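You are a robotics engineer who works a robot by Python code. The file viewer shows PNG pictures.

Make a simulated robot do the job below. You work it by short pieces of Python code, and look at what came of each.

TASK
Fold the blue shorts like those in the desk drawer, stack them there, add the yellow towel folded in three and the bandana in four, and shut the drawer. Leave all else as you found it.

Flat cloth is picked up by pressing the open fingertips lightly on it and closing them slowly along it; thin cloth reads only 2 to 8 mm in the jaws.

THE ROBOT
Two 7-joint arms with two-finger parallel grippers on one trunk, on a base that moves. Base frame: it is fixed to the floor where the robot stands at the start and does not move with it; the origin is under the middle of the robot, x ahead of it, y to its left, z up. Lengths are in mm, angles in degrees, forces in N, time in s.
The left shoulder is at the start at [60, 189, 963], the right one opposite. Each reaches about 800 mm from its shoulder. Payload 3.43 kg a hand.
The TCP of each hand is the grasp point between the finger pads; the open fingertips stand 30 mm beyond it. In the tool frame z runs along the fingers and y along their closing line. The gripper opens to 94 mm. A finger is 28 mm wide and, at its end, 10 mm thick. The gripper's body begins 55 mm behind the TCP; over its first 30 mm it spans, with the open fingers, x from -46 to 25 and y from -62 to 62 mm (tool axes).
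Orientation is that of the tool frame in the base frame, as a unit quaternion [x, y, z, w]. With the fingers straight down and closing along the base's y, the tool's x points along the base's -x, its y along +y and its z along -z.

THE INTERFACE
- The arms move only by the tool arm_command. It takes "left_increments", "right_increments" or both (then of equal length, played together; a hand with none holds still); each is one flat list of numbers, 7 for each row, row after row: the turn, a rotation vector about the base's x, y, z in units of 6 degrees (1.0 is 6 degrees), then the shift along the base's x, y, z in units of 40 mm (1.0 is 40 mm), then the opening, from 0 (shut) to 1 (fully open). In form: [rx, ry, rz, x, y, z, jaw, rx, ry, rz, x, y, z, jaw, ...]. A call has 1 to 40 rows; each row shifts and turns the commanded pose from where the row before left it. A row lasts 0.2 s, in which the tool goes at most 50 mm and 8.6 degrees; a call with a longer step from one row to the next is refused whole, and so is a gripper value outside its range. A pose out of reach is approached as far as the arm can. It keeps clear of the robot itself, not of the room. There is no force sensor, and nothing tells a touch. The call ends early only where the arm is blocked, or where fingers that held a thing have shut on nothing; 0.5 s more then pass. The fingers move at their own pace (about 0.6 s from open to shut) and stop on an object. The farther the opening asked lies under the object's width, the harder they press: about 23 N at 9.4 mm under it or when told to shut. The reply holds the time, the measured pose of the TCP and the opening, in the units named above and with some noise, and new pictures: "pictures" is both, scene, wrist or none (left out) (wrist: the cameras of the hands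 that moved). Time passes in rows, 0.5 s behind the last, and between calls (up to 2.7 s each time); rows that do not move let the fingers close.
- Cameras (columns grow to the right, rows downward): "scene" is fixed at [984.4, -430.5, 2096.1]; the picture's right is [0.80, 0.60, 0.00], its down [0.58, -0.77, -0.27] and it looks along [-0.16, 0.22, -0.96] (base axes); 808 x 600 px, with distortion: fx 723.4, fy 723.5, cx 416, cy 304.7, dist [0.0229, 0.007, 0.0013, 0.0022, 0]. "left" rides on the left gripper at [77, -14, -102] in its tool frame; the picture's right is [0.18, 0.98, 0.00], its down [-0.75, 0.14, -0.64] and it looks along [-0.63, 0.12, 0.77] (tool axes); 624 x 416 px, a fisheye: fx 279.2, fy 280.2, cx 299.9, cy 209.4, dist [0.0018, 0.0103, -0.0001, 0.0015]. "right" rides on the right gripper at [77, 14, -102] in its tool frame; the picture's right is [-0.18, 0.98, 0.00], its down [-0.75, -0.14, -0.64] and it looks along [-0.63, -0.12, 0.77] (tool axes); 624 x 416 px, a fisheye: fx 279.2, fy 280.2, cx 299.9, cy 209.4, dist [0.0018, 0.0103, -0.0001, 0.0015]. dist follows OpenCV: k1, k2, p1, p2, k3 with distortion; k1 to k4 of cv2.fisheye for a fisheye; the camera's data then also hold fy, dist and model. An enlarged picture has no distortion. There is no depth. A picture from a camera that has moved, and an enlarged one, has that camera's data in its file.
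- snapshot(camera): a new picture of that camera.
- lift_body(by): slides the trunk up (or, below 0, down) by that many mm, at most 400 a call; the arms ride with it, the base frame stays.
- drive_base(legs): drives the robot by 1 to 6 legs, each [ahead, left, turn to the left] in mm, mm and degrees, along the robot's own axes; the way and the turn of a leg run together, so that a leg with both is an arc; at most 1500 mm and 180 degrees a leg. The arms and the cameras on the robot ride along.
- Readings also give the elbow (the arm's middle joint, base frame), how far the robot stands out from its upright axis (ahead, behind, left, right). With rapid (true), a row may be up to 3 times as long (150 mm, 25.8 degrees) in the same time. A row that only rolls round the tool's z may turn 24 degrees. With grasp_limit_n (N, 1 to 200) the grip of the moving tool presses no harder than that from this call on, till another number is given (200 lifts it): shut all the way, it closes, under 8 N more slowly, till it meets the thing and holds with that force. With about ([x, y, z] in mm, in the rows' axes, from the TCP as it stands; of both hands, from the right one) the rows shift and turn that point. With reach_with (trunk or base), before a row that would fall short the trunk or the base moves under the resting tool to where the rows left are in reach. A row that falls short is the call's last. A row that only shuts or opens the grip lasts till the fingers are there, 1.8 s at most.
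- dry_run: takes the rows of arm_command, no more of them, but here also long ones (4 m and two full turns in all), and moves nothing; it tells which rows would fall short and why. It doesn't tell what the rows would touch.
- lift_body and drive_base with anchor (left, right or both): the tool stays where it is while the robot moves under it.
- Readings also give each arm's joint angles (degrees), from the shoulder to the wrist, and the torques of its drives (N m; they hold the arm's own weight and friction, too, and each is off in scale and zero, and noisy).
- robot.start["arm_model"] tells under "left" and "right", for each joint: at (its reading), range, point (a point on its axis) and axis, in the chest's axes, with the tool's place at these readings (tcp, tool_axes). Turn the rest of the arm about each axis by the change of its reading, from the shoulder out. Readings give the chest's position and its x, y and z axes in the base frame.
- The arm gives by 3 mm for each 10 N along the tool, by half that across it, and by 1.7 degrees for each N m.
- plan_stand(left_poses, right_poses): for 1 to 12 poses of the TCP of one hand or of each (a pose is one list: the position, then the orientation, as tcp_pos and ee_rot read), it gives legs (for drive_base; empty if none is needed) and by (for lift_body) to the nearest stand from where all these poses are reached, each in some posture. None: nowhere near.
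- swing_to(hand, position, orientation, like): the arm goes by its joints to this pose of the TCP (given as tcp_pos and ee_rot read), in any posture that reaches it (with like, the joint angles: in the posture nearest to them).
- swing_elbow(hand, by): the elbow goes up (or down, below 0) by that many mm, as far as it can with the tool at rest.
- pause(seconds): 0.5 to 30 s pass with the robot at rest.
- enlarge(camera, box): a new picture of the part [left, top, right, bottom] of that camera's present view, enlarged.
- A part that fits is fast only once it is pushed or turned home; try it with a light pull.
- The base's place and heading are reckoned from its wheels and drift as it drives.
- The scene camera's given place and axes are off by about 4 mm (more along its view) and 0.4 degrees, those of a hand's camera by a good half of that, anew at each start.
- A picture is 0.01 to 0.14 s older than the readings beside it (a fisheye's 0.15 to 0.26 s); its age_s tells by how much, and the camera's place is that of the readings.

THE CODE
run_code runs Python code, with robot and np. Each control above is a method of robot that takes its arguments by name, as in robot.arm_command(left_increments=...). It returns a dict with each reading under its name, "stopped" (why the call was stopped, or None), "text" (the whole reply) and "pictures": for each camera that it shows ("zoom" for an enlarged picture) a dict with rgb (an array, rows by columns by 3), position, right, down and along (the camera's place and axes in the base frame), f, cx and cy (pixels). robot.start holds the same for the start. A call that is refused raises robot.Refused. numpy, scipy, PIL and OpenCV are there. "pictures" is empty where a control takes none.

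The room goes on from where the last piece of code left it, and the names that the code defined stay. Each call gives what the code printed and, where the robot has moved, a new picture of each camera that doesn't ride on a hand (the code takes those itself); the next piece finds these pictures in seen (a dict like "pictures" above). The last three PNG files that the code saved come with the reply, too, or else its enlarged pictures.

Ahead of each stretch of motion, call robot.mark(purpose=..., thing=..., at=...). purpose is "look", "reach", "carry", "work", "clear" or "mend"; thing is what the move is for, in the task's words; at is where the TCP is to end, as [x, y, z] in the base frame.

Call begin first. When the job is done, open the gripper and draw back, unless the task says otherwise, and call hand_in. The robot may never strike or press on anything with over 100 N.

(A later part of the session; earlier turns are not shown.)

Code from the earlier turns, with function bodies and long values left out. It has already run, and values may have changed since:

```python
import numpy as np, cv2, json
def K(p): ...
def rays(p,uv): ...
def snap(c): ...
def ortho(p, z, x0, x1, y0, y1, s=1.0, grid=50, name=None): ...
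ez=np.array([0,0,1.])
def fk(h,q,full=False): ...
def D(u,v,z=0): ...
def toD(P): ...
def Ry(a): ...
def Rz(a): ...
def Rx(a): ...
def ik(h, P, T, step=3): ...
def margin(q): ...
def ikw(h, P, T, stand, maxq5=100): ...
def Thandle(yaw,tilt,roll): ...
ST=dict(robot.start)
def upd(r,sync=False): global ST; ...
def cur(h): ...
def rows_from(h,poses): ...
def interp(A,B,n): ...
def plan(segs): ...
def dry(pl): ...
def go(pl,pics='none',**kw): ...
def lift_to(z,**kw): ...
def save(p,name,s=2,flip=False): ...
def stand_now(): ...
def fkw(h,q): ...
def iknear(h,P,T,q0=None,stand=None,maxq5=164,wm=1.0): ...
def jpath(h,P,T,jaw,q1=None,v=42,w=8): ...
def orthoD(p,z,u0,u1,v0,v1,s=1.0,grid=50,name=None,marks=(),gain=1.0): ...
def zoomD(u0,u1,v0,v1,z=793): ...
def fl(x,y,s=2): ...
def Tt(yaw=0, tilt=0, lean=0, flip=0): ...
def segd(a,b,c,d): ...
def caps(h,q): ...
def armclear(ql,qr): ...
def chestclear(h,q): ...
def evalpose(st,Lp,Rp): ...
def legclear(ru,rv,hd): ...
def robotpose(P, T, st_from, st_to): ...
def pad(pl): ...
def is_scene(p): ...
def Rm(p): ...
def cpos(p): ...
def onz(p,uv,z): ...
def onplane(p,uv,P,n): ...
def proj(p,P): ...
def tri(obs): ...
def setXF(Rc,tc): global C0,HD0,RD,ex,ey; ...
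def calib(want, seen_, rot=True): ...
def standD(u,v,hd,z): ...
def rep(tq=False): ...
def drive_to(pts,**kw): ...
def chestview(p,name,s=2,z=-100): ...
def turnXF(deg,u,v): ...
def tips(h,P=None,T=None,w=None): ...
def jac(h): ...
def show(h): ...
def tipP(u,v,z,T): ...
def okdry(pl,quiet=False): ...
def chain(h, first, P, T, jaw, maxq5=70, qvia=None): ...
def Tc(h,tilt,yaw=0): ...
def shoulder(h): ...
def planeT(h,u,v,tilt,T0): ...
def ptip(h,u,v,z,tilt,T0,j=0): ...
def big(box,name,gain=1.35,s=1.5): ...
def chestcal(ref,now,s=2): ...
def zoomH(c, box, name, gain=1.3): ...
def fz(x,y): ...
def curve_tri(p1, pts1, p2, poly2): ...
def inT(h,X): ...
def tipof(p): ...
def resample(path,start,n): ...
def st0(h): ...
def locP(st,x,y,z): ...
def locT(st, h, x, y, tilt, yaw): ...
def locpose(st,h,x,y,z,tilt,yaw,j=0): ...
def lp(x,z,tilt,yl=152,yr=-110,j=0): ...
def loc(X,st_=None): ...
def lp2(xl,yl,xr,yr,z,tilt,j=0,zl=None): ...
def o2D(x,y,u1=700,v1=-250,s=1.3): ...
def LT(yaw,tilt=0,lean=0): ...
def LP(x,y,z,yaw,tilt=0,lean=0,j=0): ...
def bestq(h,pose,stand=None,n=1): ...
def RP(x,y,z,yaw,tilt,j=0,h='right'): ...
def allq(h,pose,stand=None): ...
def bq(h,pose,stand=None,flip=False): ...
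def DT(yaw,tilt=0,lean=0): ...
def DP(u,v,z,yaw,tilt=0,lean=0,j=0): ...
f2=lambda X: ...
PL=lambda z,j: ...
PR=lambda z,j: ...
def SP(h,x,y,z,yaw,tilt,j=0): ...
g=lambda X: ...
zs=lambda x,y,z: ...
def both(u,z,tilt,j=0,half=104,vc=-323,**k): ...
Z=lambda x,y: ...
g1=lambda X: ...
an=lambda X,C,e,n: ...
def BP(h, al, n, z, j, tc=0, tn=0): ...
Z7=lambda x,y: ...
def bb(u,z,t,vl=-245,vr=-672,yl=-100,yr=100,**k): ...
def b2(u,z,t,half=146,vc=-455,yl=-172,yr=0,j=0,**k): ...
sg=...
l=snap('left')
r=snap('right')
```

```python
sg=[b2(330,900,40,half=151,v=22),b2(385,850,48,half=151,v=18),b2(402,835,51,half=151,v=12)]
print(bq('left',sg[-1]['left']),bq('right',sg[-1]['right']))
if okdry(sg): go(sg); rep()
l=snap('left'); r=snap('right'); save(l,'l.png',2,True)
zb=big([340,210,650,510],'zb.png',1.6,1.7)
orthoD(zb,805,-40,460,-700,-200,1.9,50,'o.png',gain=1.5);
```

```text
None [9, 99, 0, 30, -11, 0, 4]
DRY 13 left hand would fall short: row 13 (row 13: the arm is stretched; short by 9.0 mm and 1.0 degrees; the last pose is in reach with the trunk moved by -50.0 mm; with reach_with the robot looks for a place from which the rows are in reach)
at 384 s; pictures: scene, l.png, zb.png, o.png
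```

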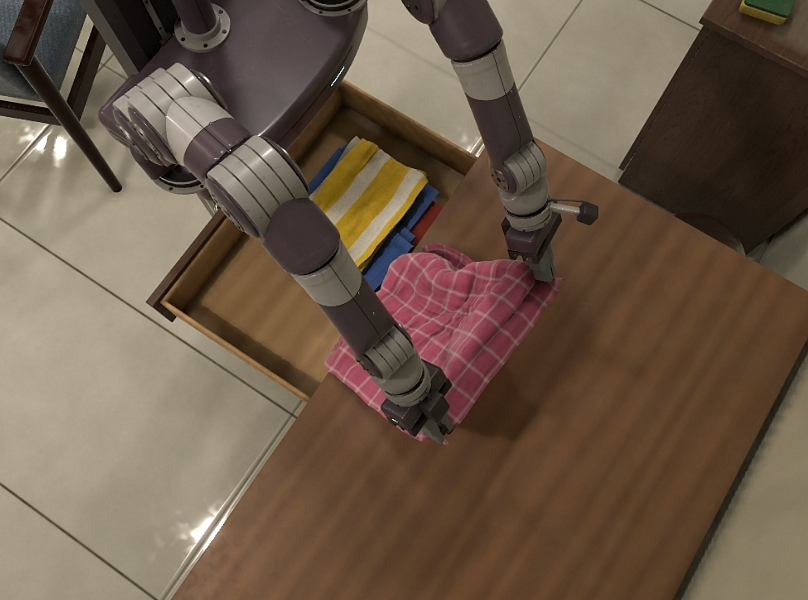

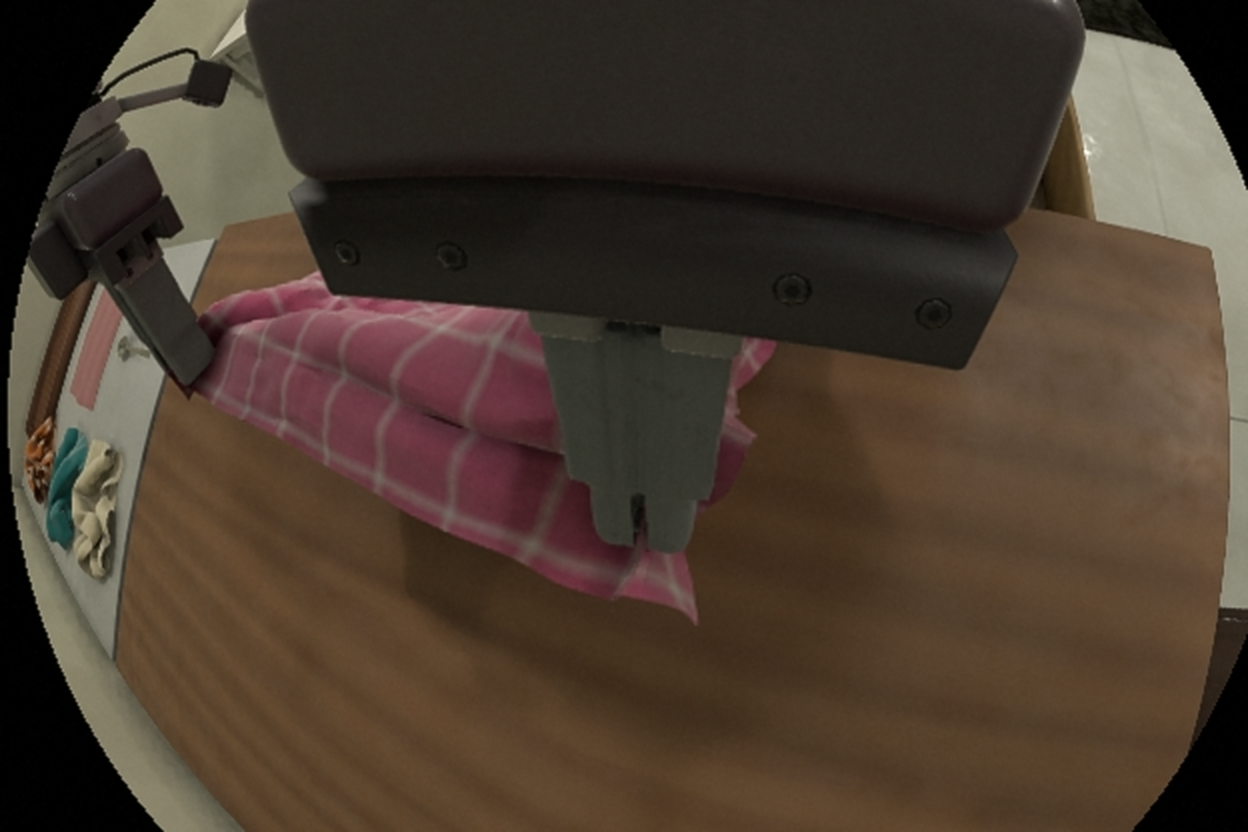

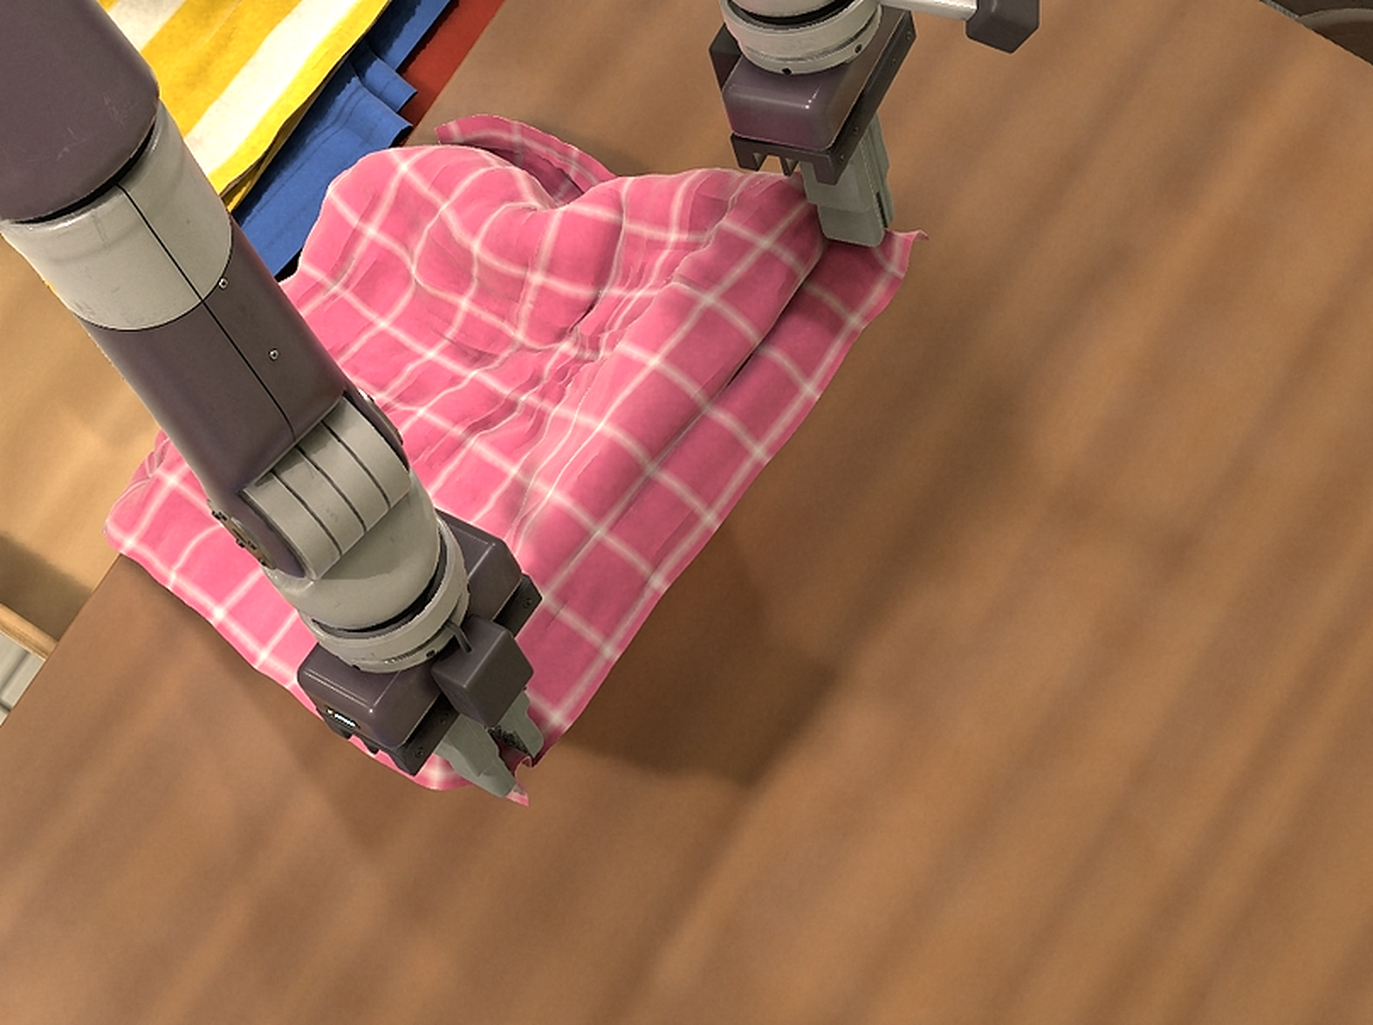

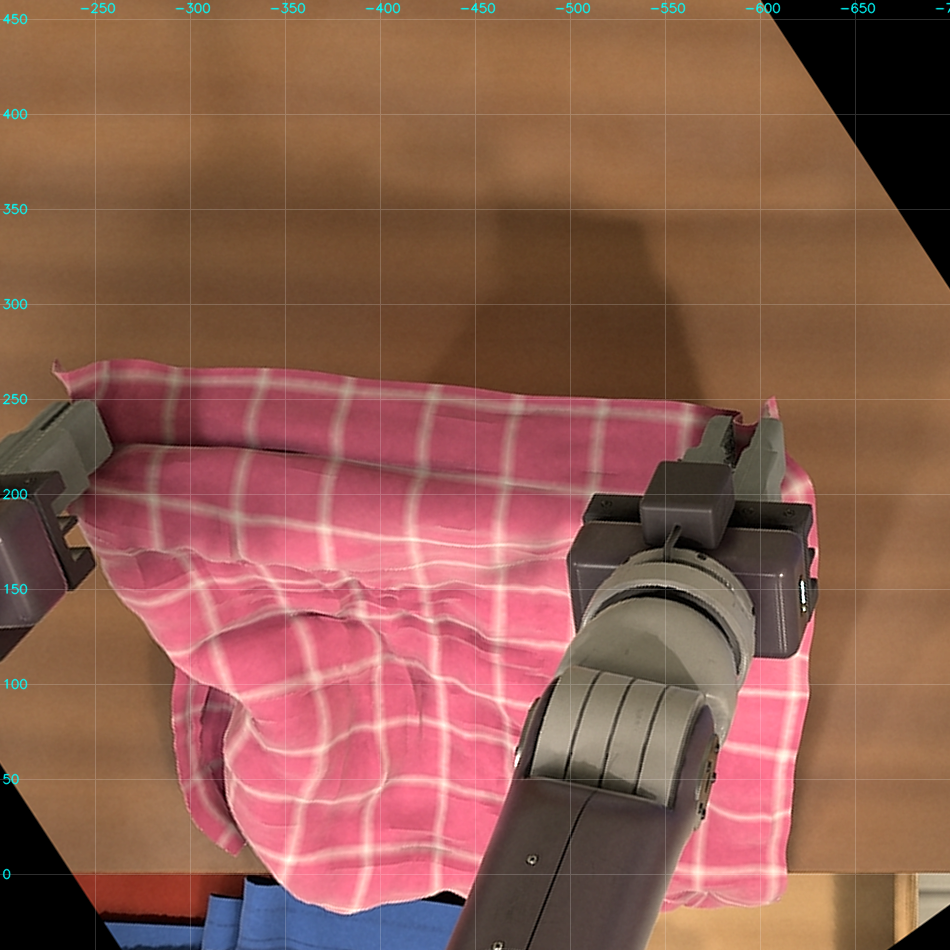

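```python
sg=[b2(325,905,40,half=151,v=22),b2(372,856,48,half=151,v=18),b2(387,838,51,half=151,v=12)]
if okdry(sg): go(sg); rep()
l=snap('left'); r=snap('right'); save(l,'l.png',2,True)
zb=big([340,210,650,510],'zb.png',1.6,1.7)
orthoD(zb,805,-40,460,-700,-200,1.9,50,'o.png',gain=1.5);
```

```text
left uvz [369.3, -298.6, 852.7] err [2.5, -0.2, -2.3] 0.4 w 2.1 q [-15, 96, 12, 15, 4, 5, -161] 
right uvz [367.1, -601.8, 853.1] err [0.8, 0.7, -1.9] 0.3 w 11.4 q [9, 90, 6, 40, 1, -8, -11] 
t 387.2 base uv [-375.0, -300.0] hd -0.2 chest z 1206.2 stopped None
at 387 s; pictures: scene, l.png, zb.png, o.png
```

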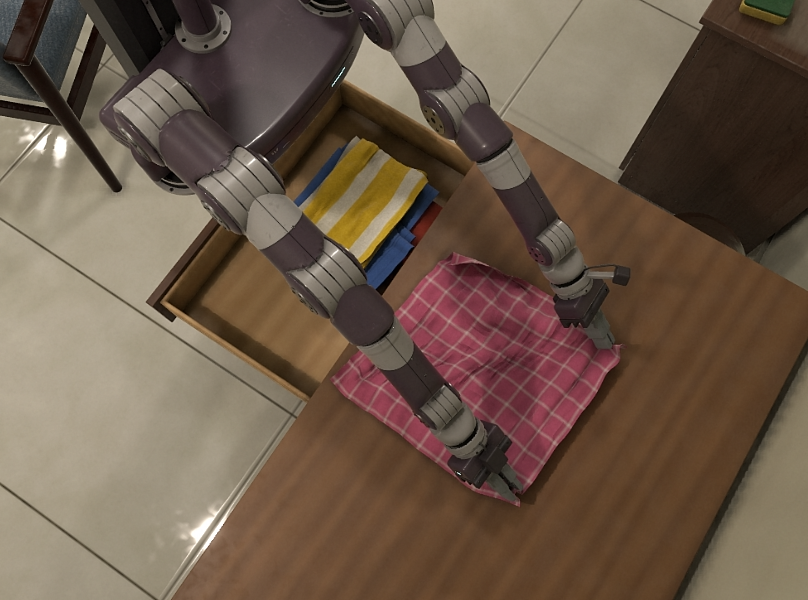

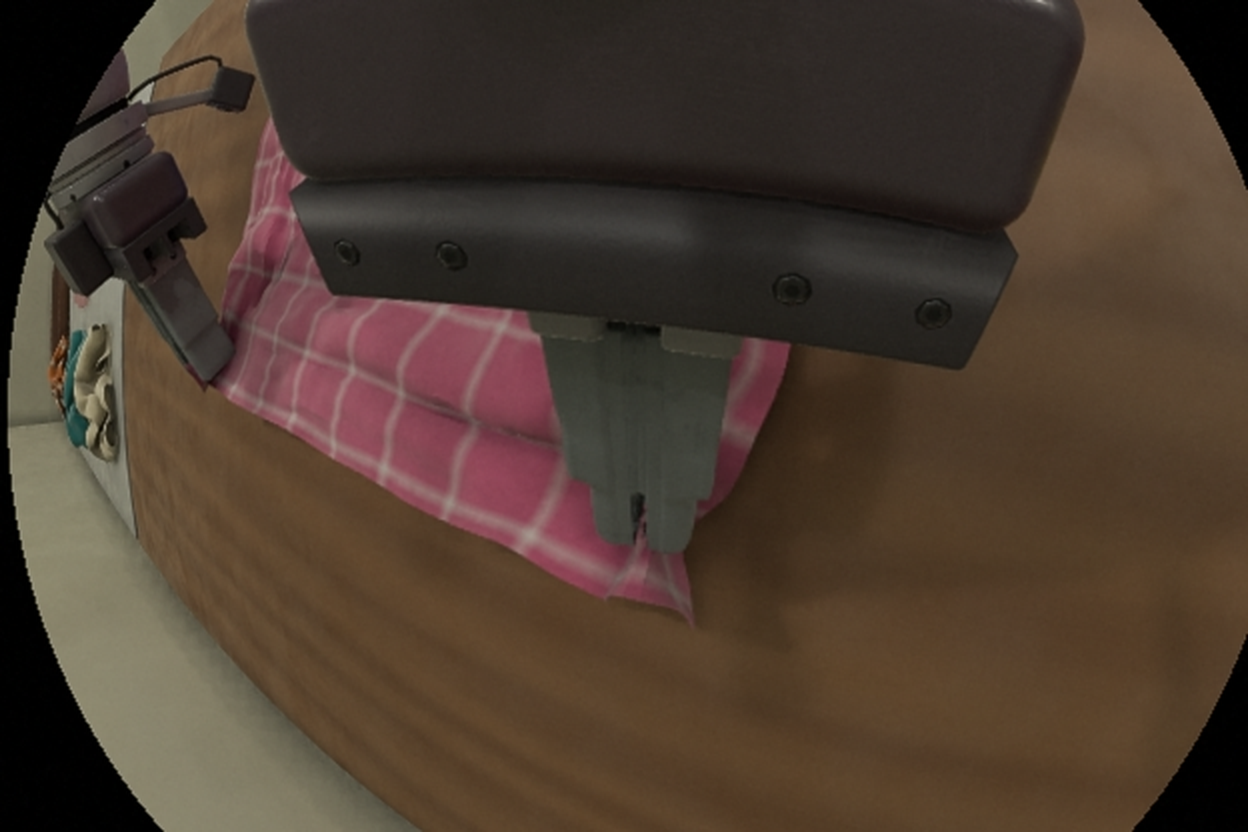

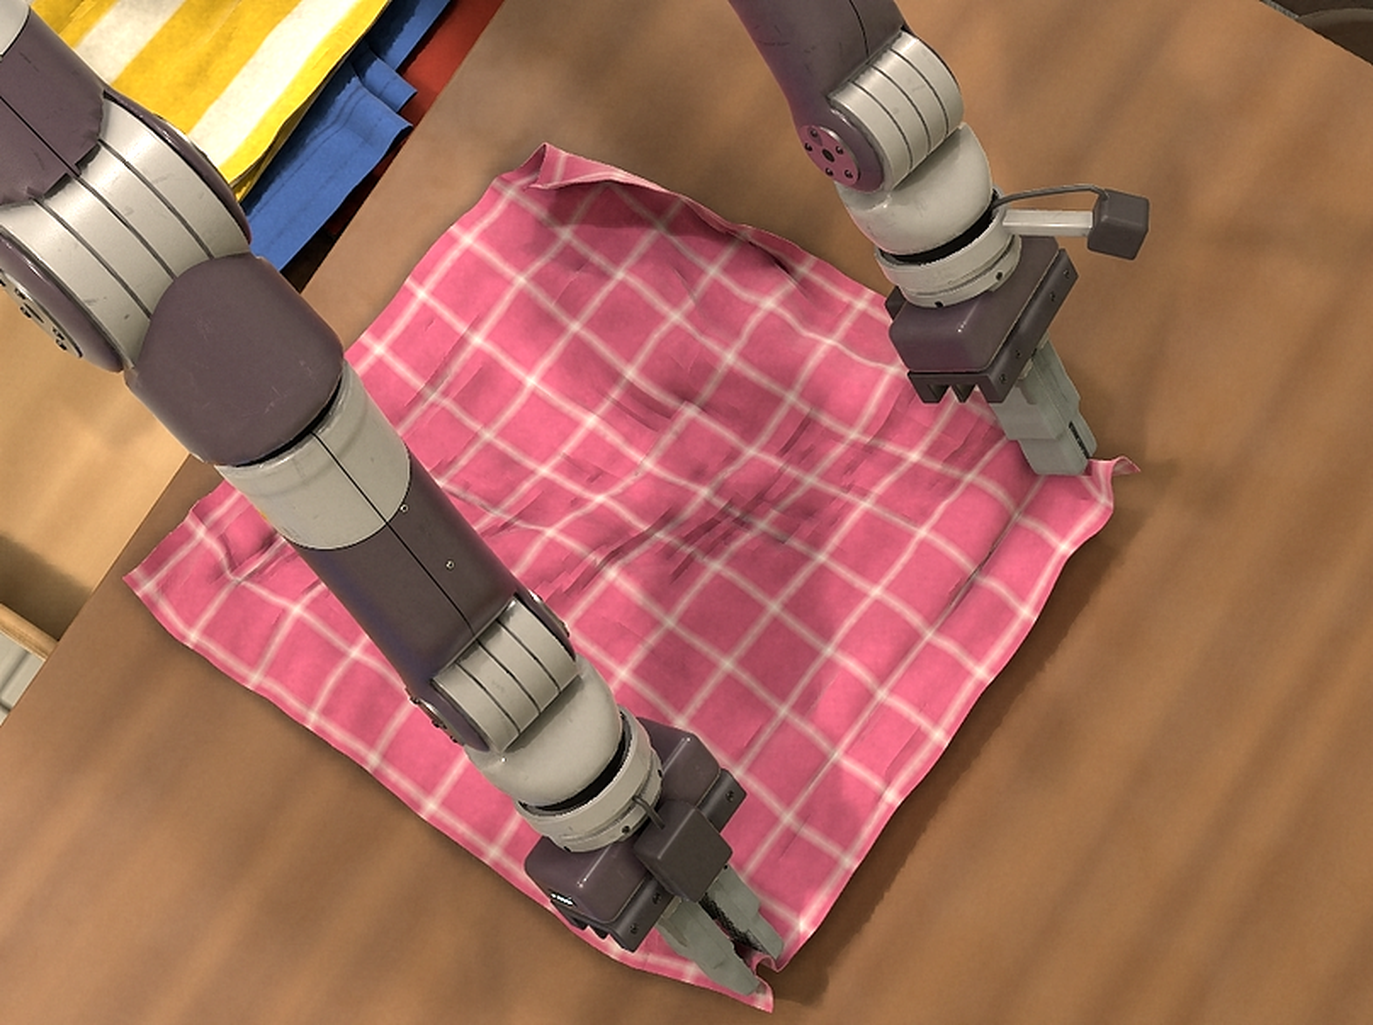

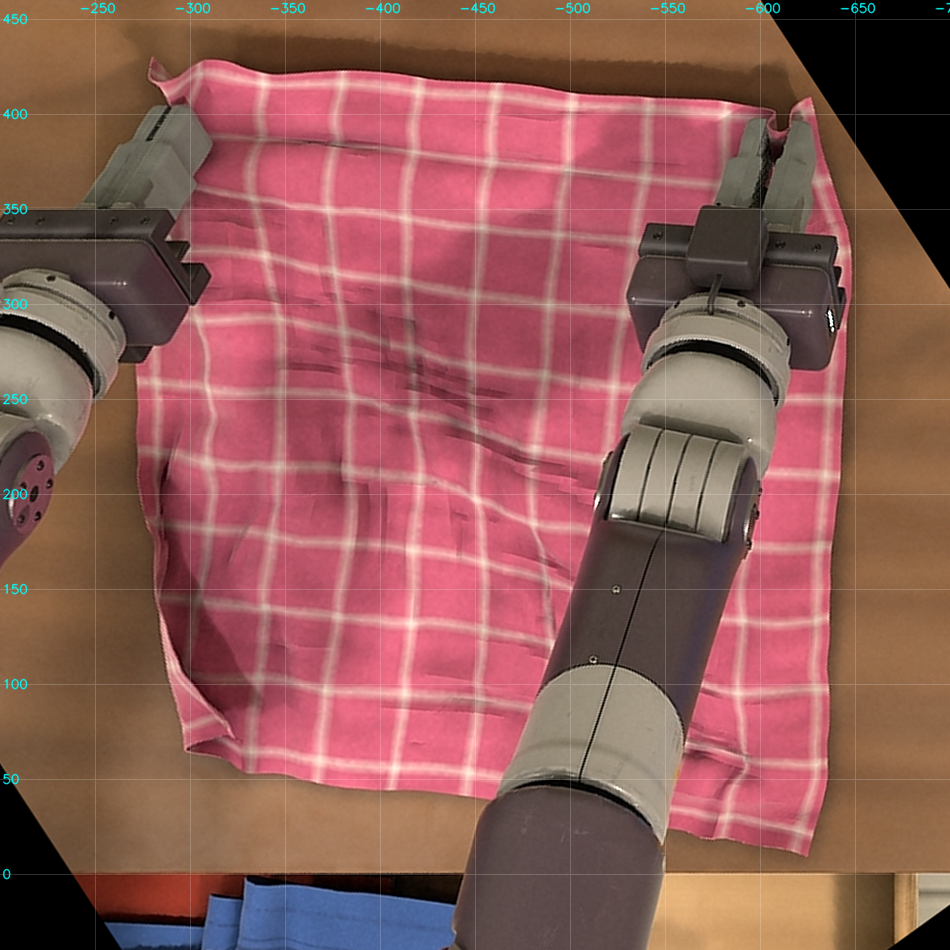

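```python
rel=[dict(left=ptip('left',383,-298,828,50,Tt(-172)),right=ptip('right',385,-604,828,50,Tt(0)),n=2),
     dict(left=ptip('left',381,-290,824,50,Tt(-172),0.3),n=2),
     dict(left=ptip('left',376,-264,822,48,Tt(-172),0.3),n=3),
     dict(left=ptip('left',352,-262,880,42,Tt(-168),0.4),v=26)]
S0=DP(172,-368,838,-90,0,8,0.7)
a=chain('left',rel,*S0) if False else None
pl=plan(rel)
if okdry(pl):
    robot.mark(purpose='clear',thing='bandana',at=[float(x) for x in rel[-1]['left'][0]])
    go(pl)
    a=jpath('left',*S0,q1=np.array(bq('left',S0),float),v=30,w=8)
    a=[(P+ez*20*np.sin(np.pi*(i+1)/len(a)),T,j) for i,(P,T,j) in enumerate(a)]
    print([tuple(toD(tipof(x)).round().astype(int).tolist()) for x in a[::2]])
    robot.mark(purpose='reach',thing='bandana',at=[float(x) for x in S0[0]])
    if okdry({'left':a}): go({'left':a})
    rep()
l=snap('left'); save(l,'l.png',2,True)
zb=big([340,210,650,510],'zb.png',1.6,1.7)
```

```text
Traceback (most recent call last):
  File "code169", line 12, in <module>
    a=jpath('left',*S0,q1=np.array(bq('left',S0),float),v=30,w=8)
  File "code10", line 16, in jpath
    P0,T0=fkw(h,q0);P1,T1=fkw(h,q1)
                          ~~~^^^^^^
  File "code10", line 5, in fkw
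    P,T=fk(h,q); A=np.array(ST['chest axes']).T
        ~~^^^^^
  File "code5", line 13, in fk
    Ri=Rot.from_rotvec(ax*np.radians(q[i]-m['at'][i])).as_matrix()
                                     ~^^^
IndexError: too many indices for array: array is 0-dimensional, but 1 were indexed
at 391 s; pictures: scene
```

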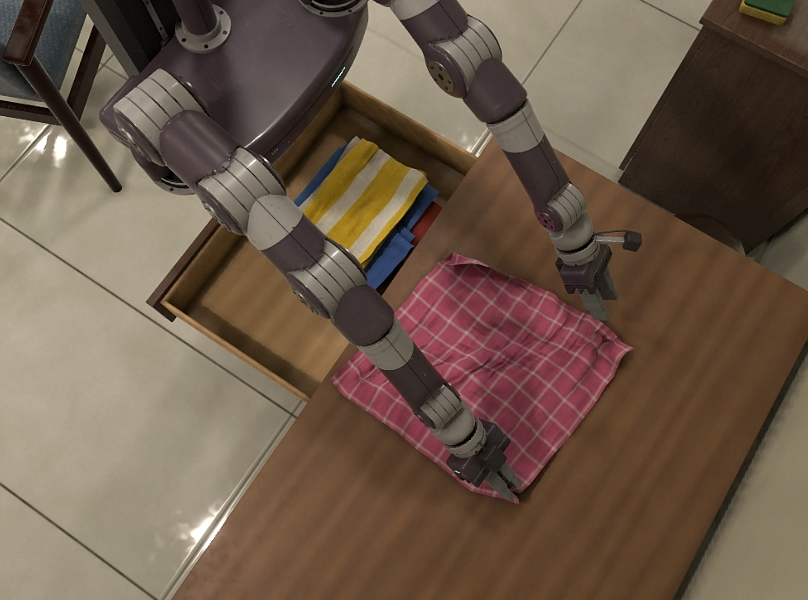

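```python
S0=DP(150,-364,840,-90,0,5,0.65); q1=bq('left',S0); print(q1,bq('left',DP(150,-364,803,-90,0,5,0.65)))
a=jpath('left',*S0,q1=np.array(q1,float),v=30,w=8)
a=[(P+ez*22*np.sin(np.pi*(i+1)/len(a)),T,j) for i,(P,T,j) in enumerate(a)]
print([tuple(toD(tipof(x)).round().astype(int).tolist()) for x in a[::2]],armclear(np.array(q1,float),np.array(ST['right_joint angles'],float)))
robot.mark(purpose='reach',thing='bandana',at=[float(x) for x in S0[0]])
if okdry({'left':a}): go({'left':a}); rep()
l=snap('left'); save(l,'l.png',2,True)
zb=big([340,210,650,510],'zb.png',1.6,1.7)
```

```text
[-31, 76, 4, 55, -6, 48, -55] [-31, 84, 0, 52, -6, 47, -55]
[(339, -277, 877), (309, -305, 872), (276, -327, 867), (241, -344, 860), (205, -355, 852), (168, -362, 843)] 82.1760377522229
left uvz [150.1, -366.8, 866.5] err [0.1, -0.5, -0.4] 0.4 w 61.1 q [-31, 69, 23, 40, -6, 50, -55] 
right uvz [363.5, -600.7, 844.5] err [-1.1, -0.1, -0.9] 0.4 w 11.4 q [9, 92, 6, 38, 2, -7, -12] 
t 393.6 base uv [-375.0, -300.0] hd -0.2 chest z 1210.4 stopped None
at 394 s; pictures: scene, l.png, zb.png
```

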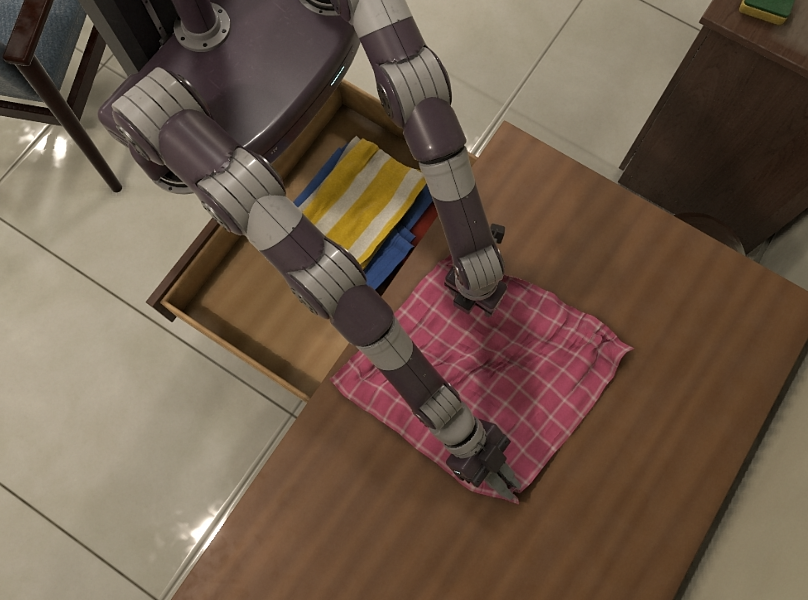

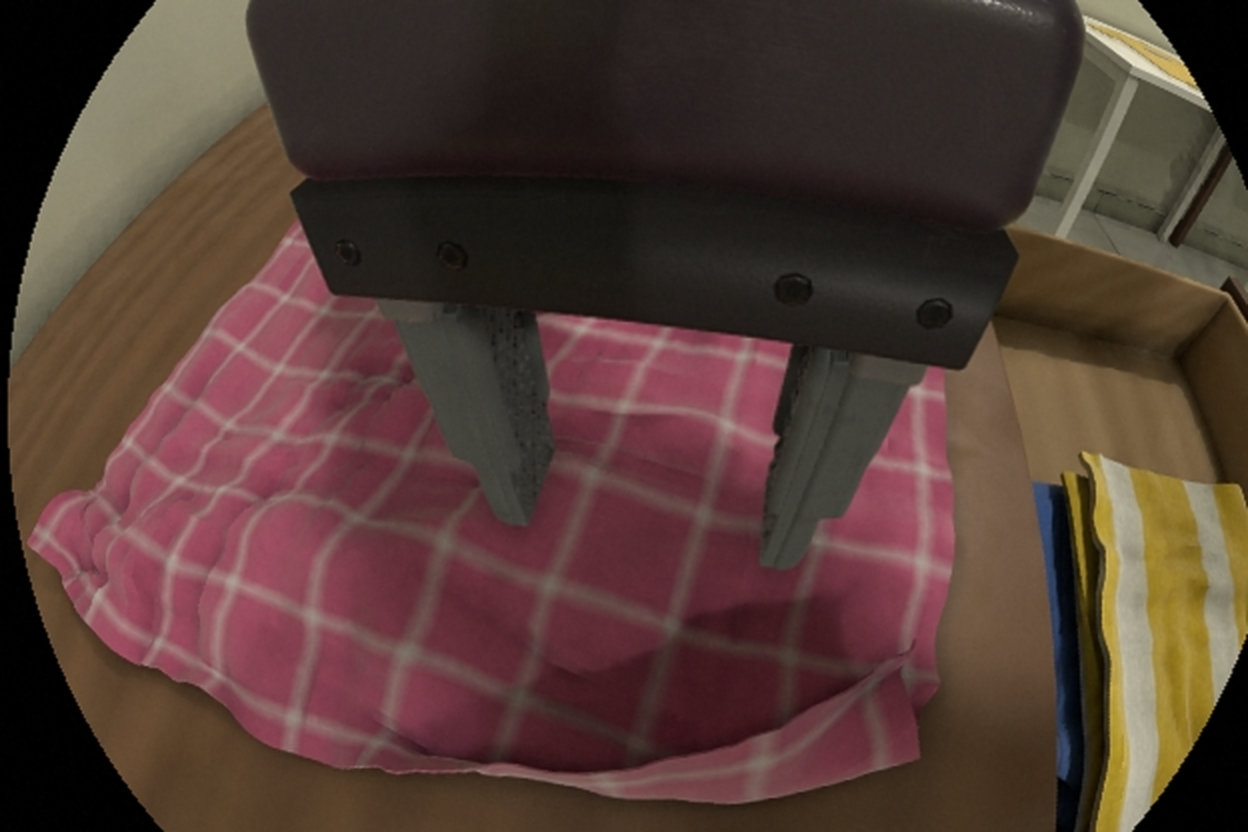

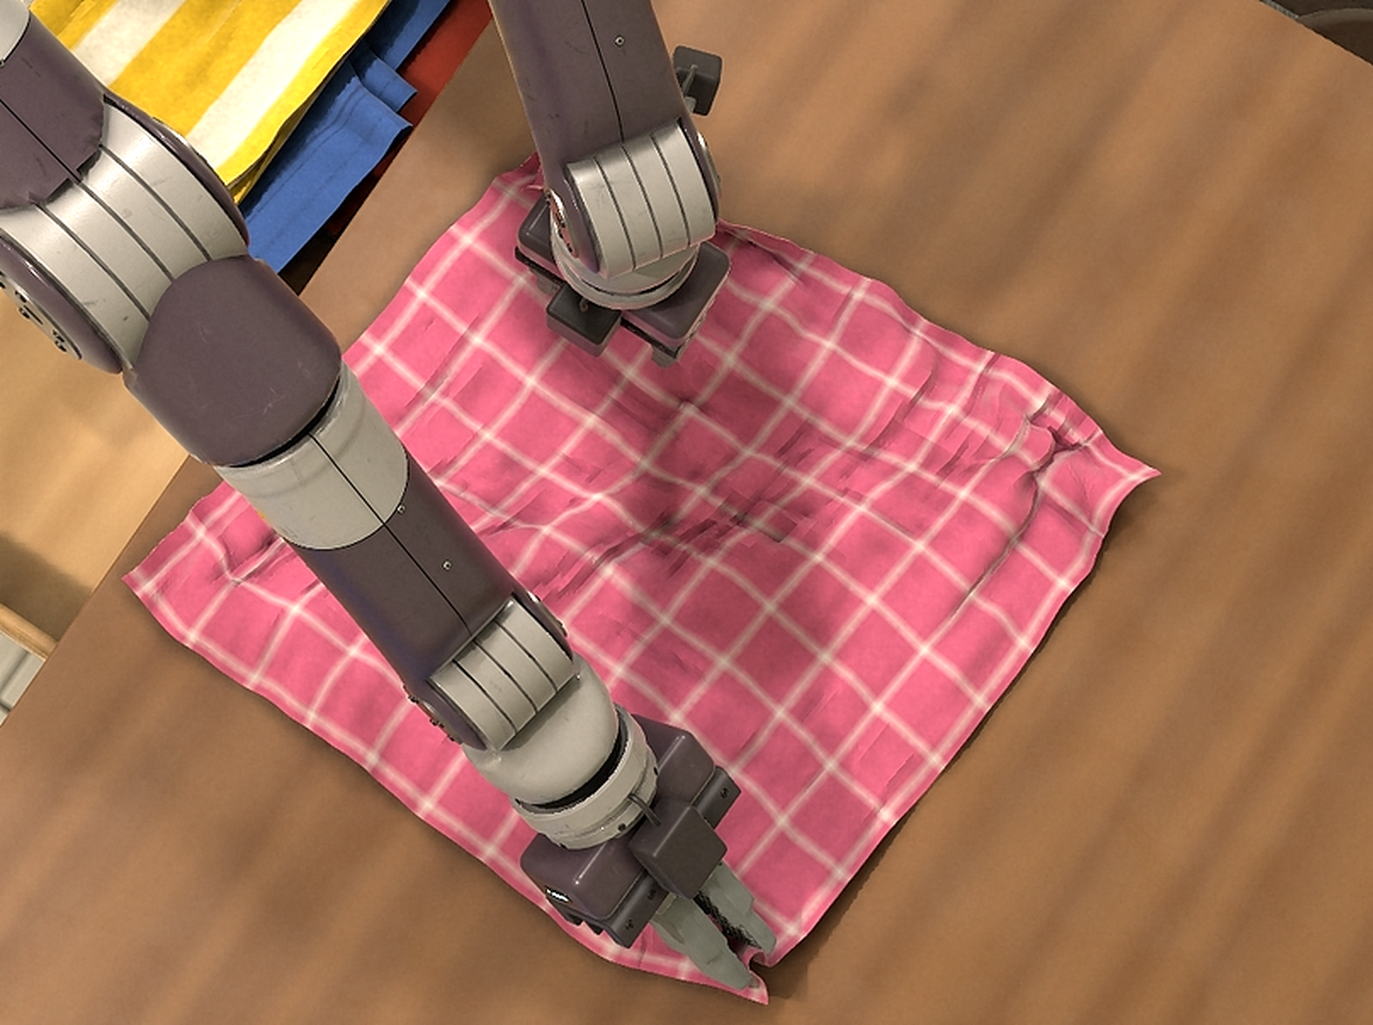

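```python
sg=[dict(left=DP(146,-362,808,-90,0,5,0.65),v=14),dict(left=DP(132,-350,803,-90,0,6,0.65),v=9),dict(left=DP(52,-266,803,-90,0,8,0.65),v=11),dict(left=DP(48,-245,815,-90,0,8,0.65),v=14),dict(left=DP(120,-285,885,-90,0,0,0.65),v=28)]
robot.mark(purpose='work',thing='bandana',at=[float(x) for x in sg[2]['left'][0]])
if okdry(sg): go(sg); rep()
l=snap('left'); save(l,'l.png',2,True)
zb=big([340,210,650,510],'zb.png',1.6,1.7)
```

```text
left uvz [119.7, -286.1, 912.1] err [-0.3, -1.1, 0.1] 0.3 w 61.1 q [-22, 45, 33, 66, 0, 35, -68] 
right uvz [363.1, -601.0, 844.7] err [-1.5, -0.3, -0.7] 0.2 w 11.2 q [9, 92, 6, 39, 1, -7, -11] 
t 398.7 base uv [-375.0, -300.0] hd -0.2 chest z 1209.5 stopped None
at 399 s; pictures: scene, l.png, zb.png
```

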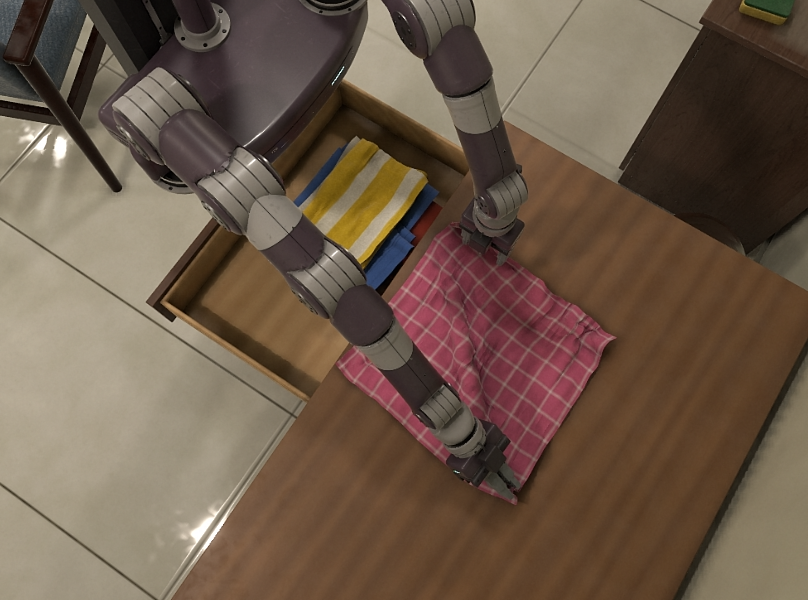

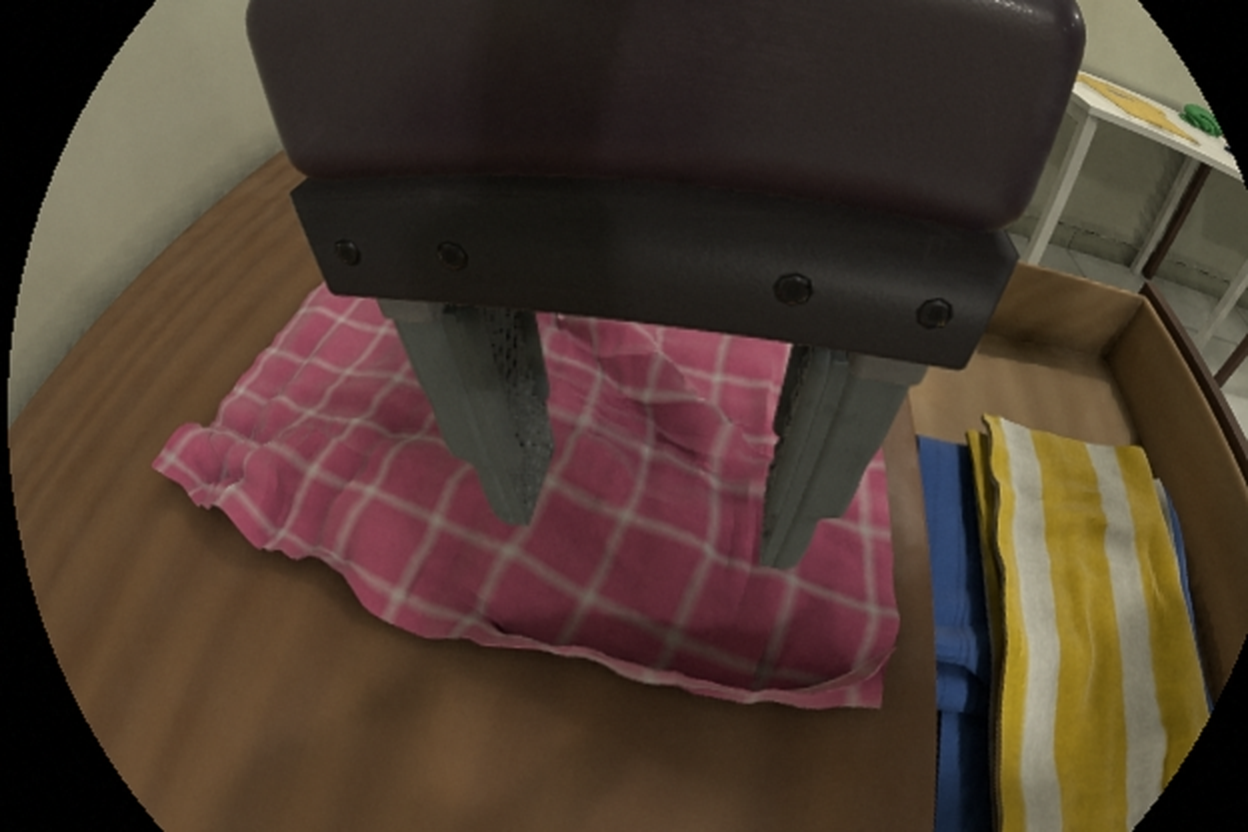

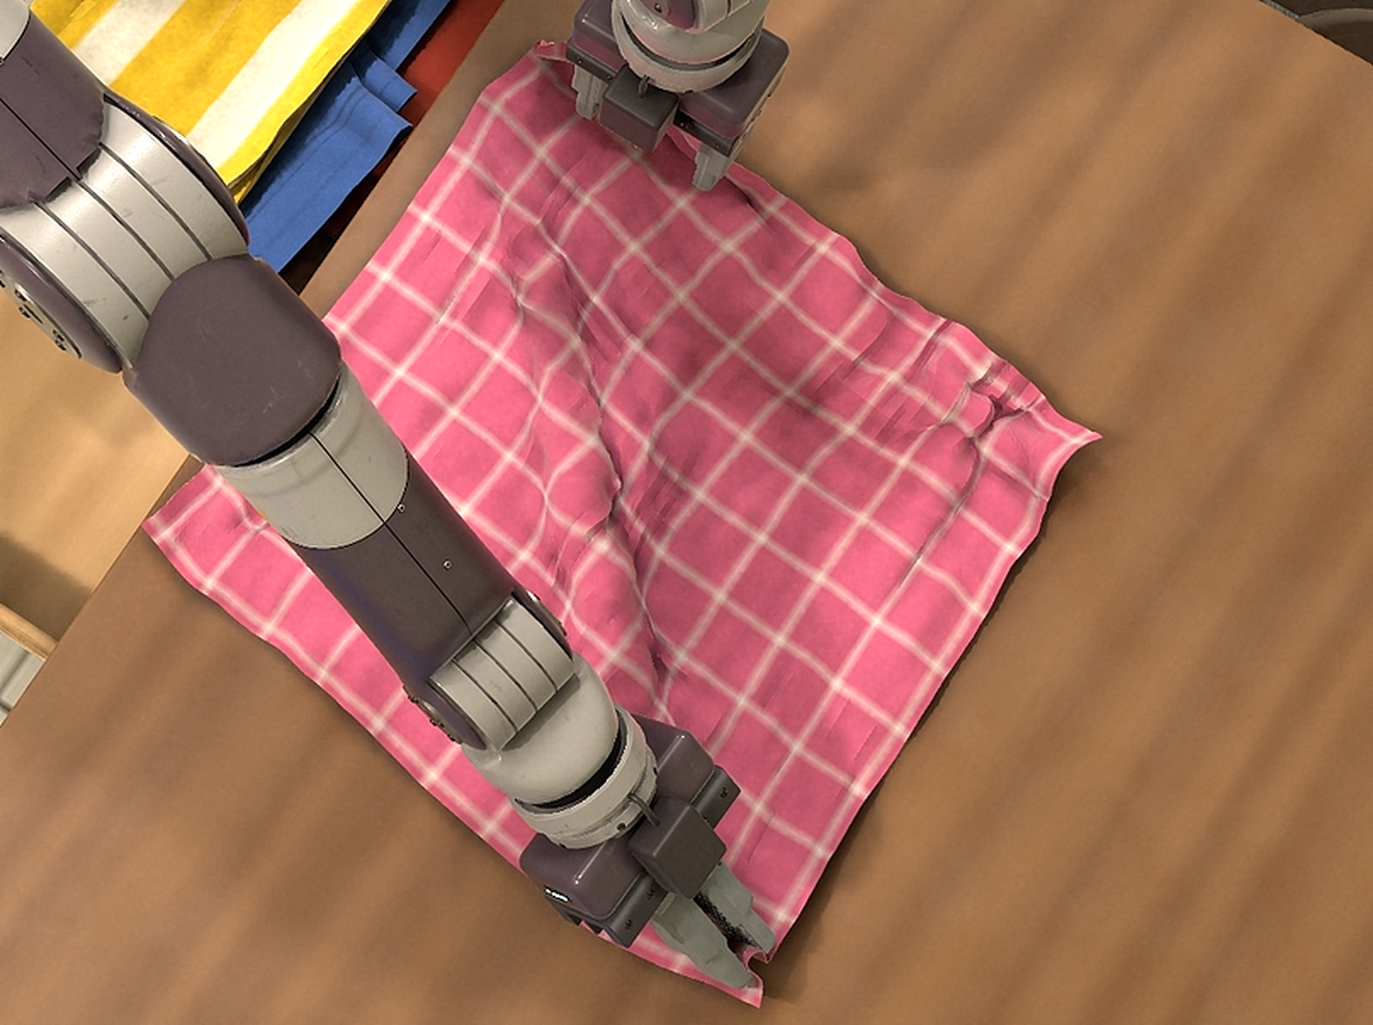

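```python
zl=zoomH('left',[600,500,930,830],'zl.png',1.7)
zn=big([440,205,540,285],'zn.png',1.6,1.5)
orthoD(zb,803,-40,460,-700,-180,1.9,50,'o.png',gain=1.5);
```

```text
at 399 s; pictures: zl.png, zn.png, o.png
```

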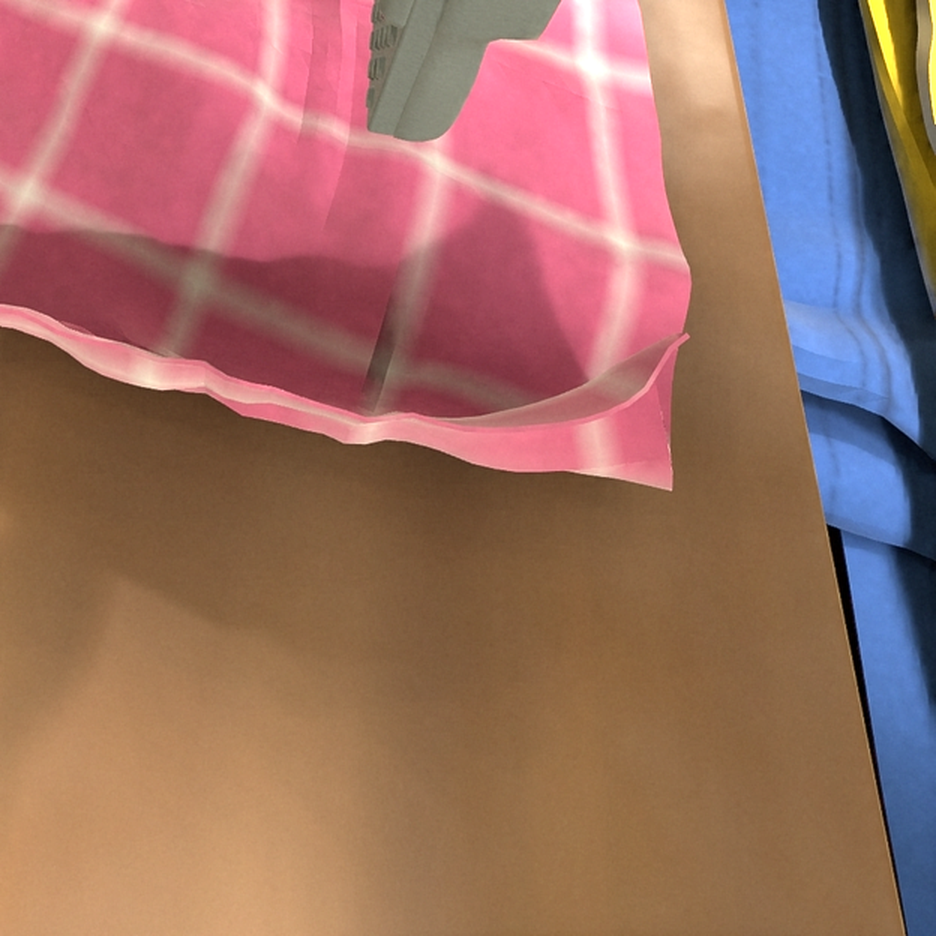

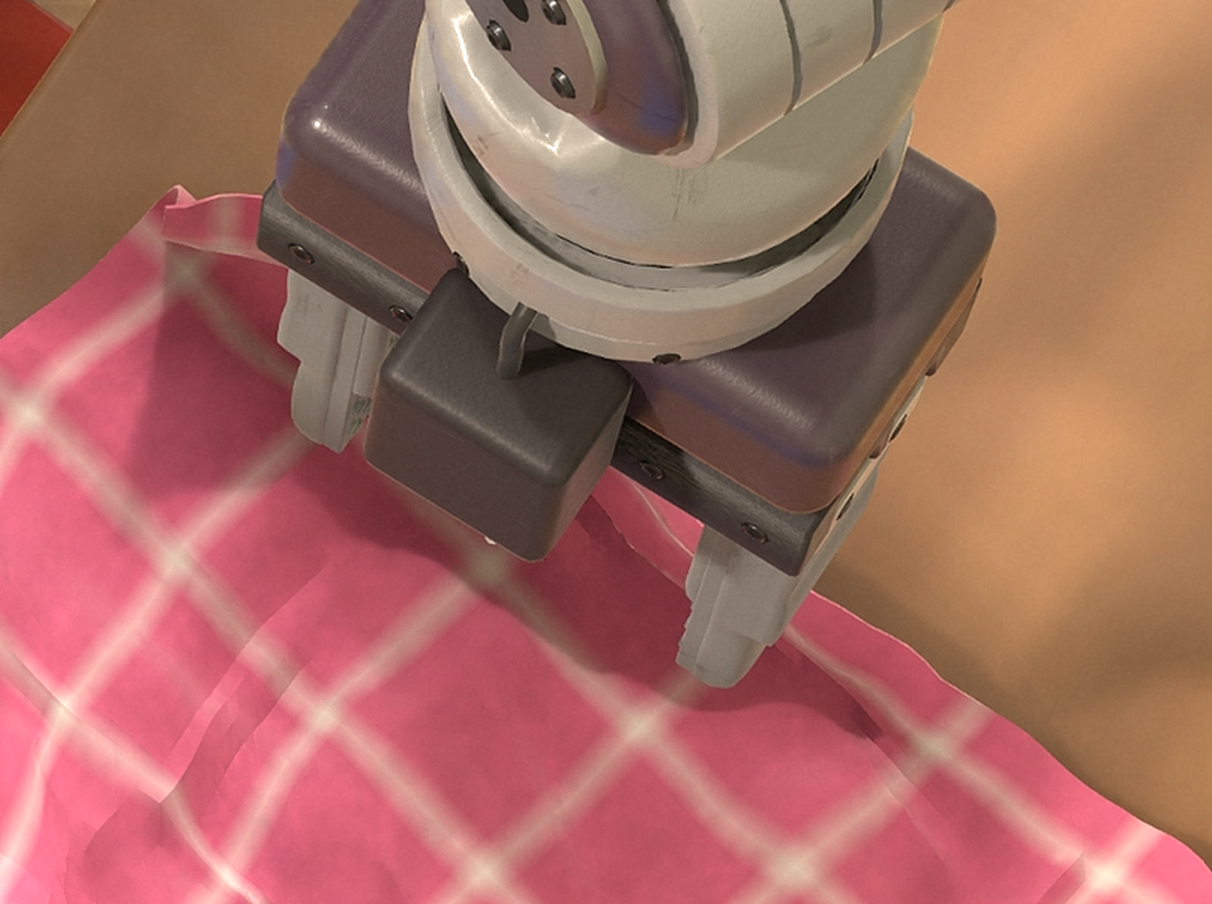

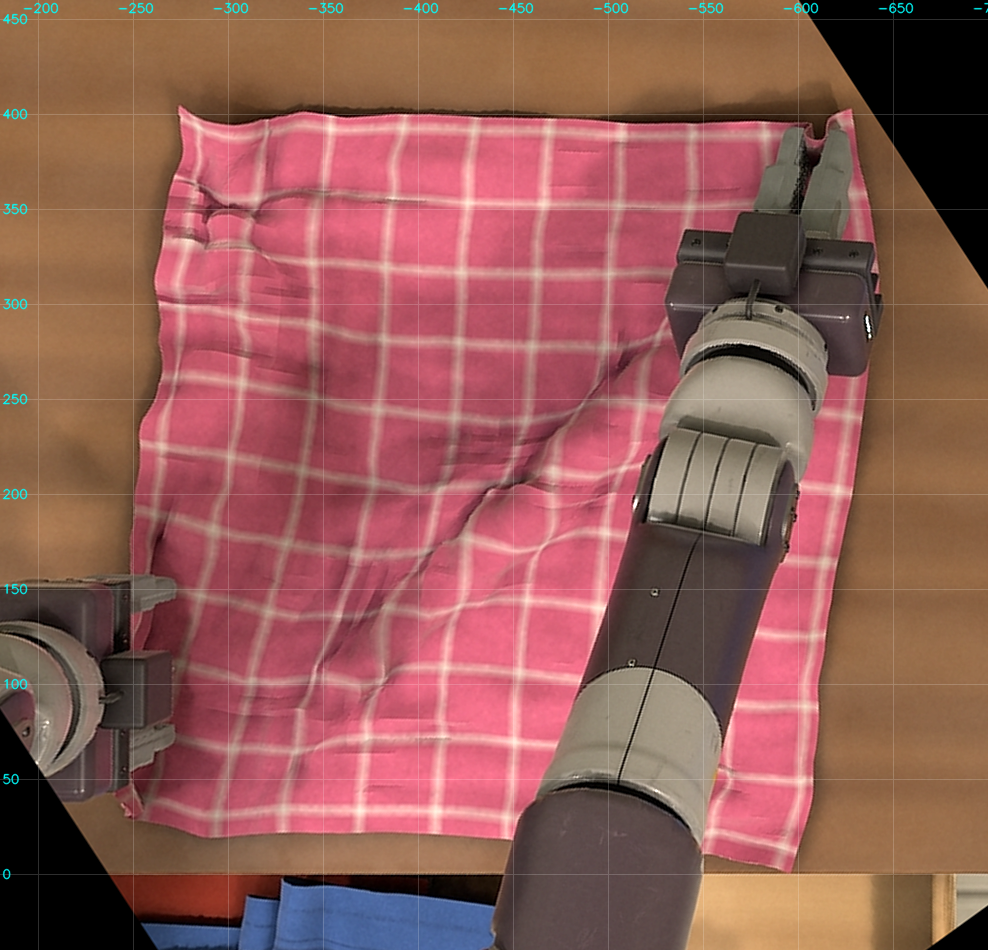

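```python
X,e=tri([(zl,fz(688,335)),(zn,Z(165,238))]); print('tip',toD(X).round(),e)
X,e=tri([(zl,fz(672,488)),(zn,Z(180,186))]); print('bend',toD(X).round(),e)
for xy,z in (((628,248),801),((597,385),801),((395,370),801),((197,288),801),((370,440),810),((150,388),810),((690,280),801)): print(xy,toD(onz(zl,fz(*xy),z)).round())
```

```text
tip [  38. -268.  844.] [3.8, 3.8]
bend [  33. -252.  823.] [2.2, 2.2]
(628, 248) [  25. -297.  801.]
(597, 385) [  33. -270.  801.]
(395, 370) [  69. -266.  801.]
(197, 288) [ 107. -274.  801.]
(370, 440) [  74. -252.  810.]
(150, 388) [ 112. -253.  810.]
(690, 280) [  14. -292.  801.]
at 399 s; pictures: none, as the robot has not moved
```

```python
C4=np.array([8.,-219.]); n4=np.array([0.2,-0.98]); e4=np.array([0.98,0.2]); yL=-168
sg=[dict(left=BP('left',45,84,850,0.0,0,-6),v=22,w=9 if False else 8),dict(left=BP('left',32,80,810,0.0,0,-6),v=16),dict(left=BP('left',32,80,801.5,0.0,0,-6),v=5),
    dict(left=BP('left',32,64,802,0.34,0,-4),n=4),dict(left=BP('left',32,47,802.2,0.7,0,-2.5),n=4),dict(left=BP('left',32,47,800.7,0.7,0,0),n=2)]
print(toD(tipof(sg[2]['left'])).round())
robot.mark(purpose='work',thing='bandana',at=[float(x) for x in sg[-1]['left'][0]])
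if okdry(sg): go(sg); rep()
l=snap('left'); save(l,'l.png',2,True)
```

```text
[  55. -291.  802.]
left uvz [49.5, -259.8, 830.3] err [0.7, -1.1, 2.6] 0.2 w 65.8 q [-22, 47, 41, 75, 0, 16, -146] 
right uvz [363.1, -601.2, 844.6] err [-1.5, -0.5, -0.8] 0.3 w 11.2 q [9, 92, 5, 38, 2, -6, -11] 
t 404.6 base uv [-375.0, -300.0] hd -0.2 chest z 1209.4 stopped None
at 405 s; pictures: scene, l.png
```

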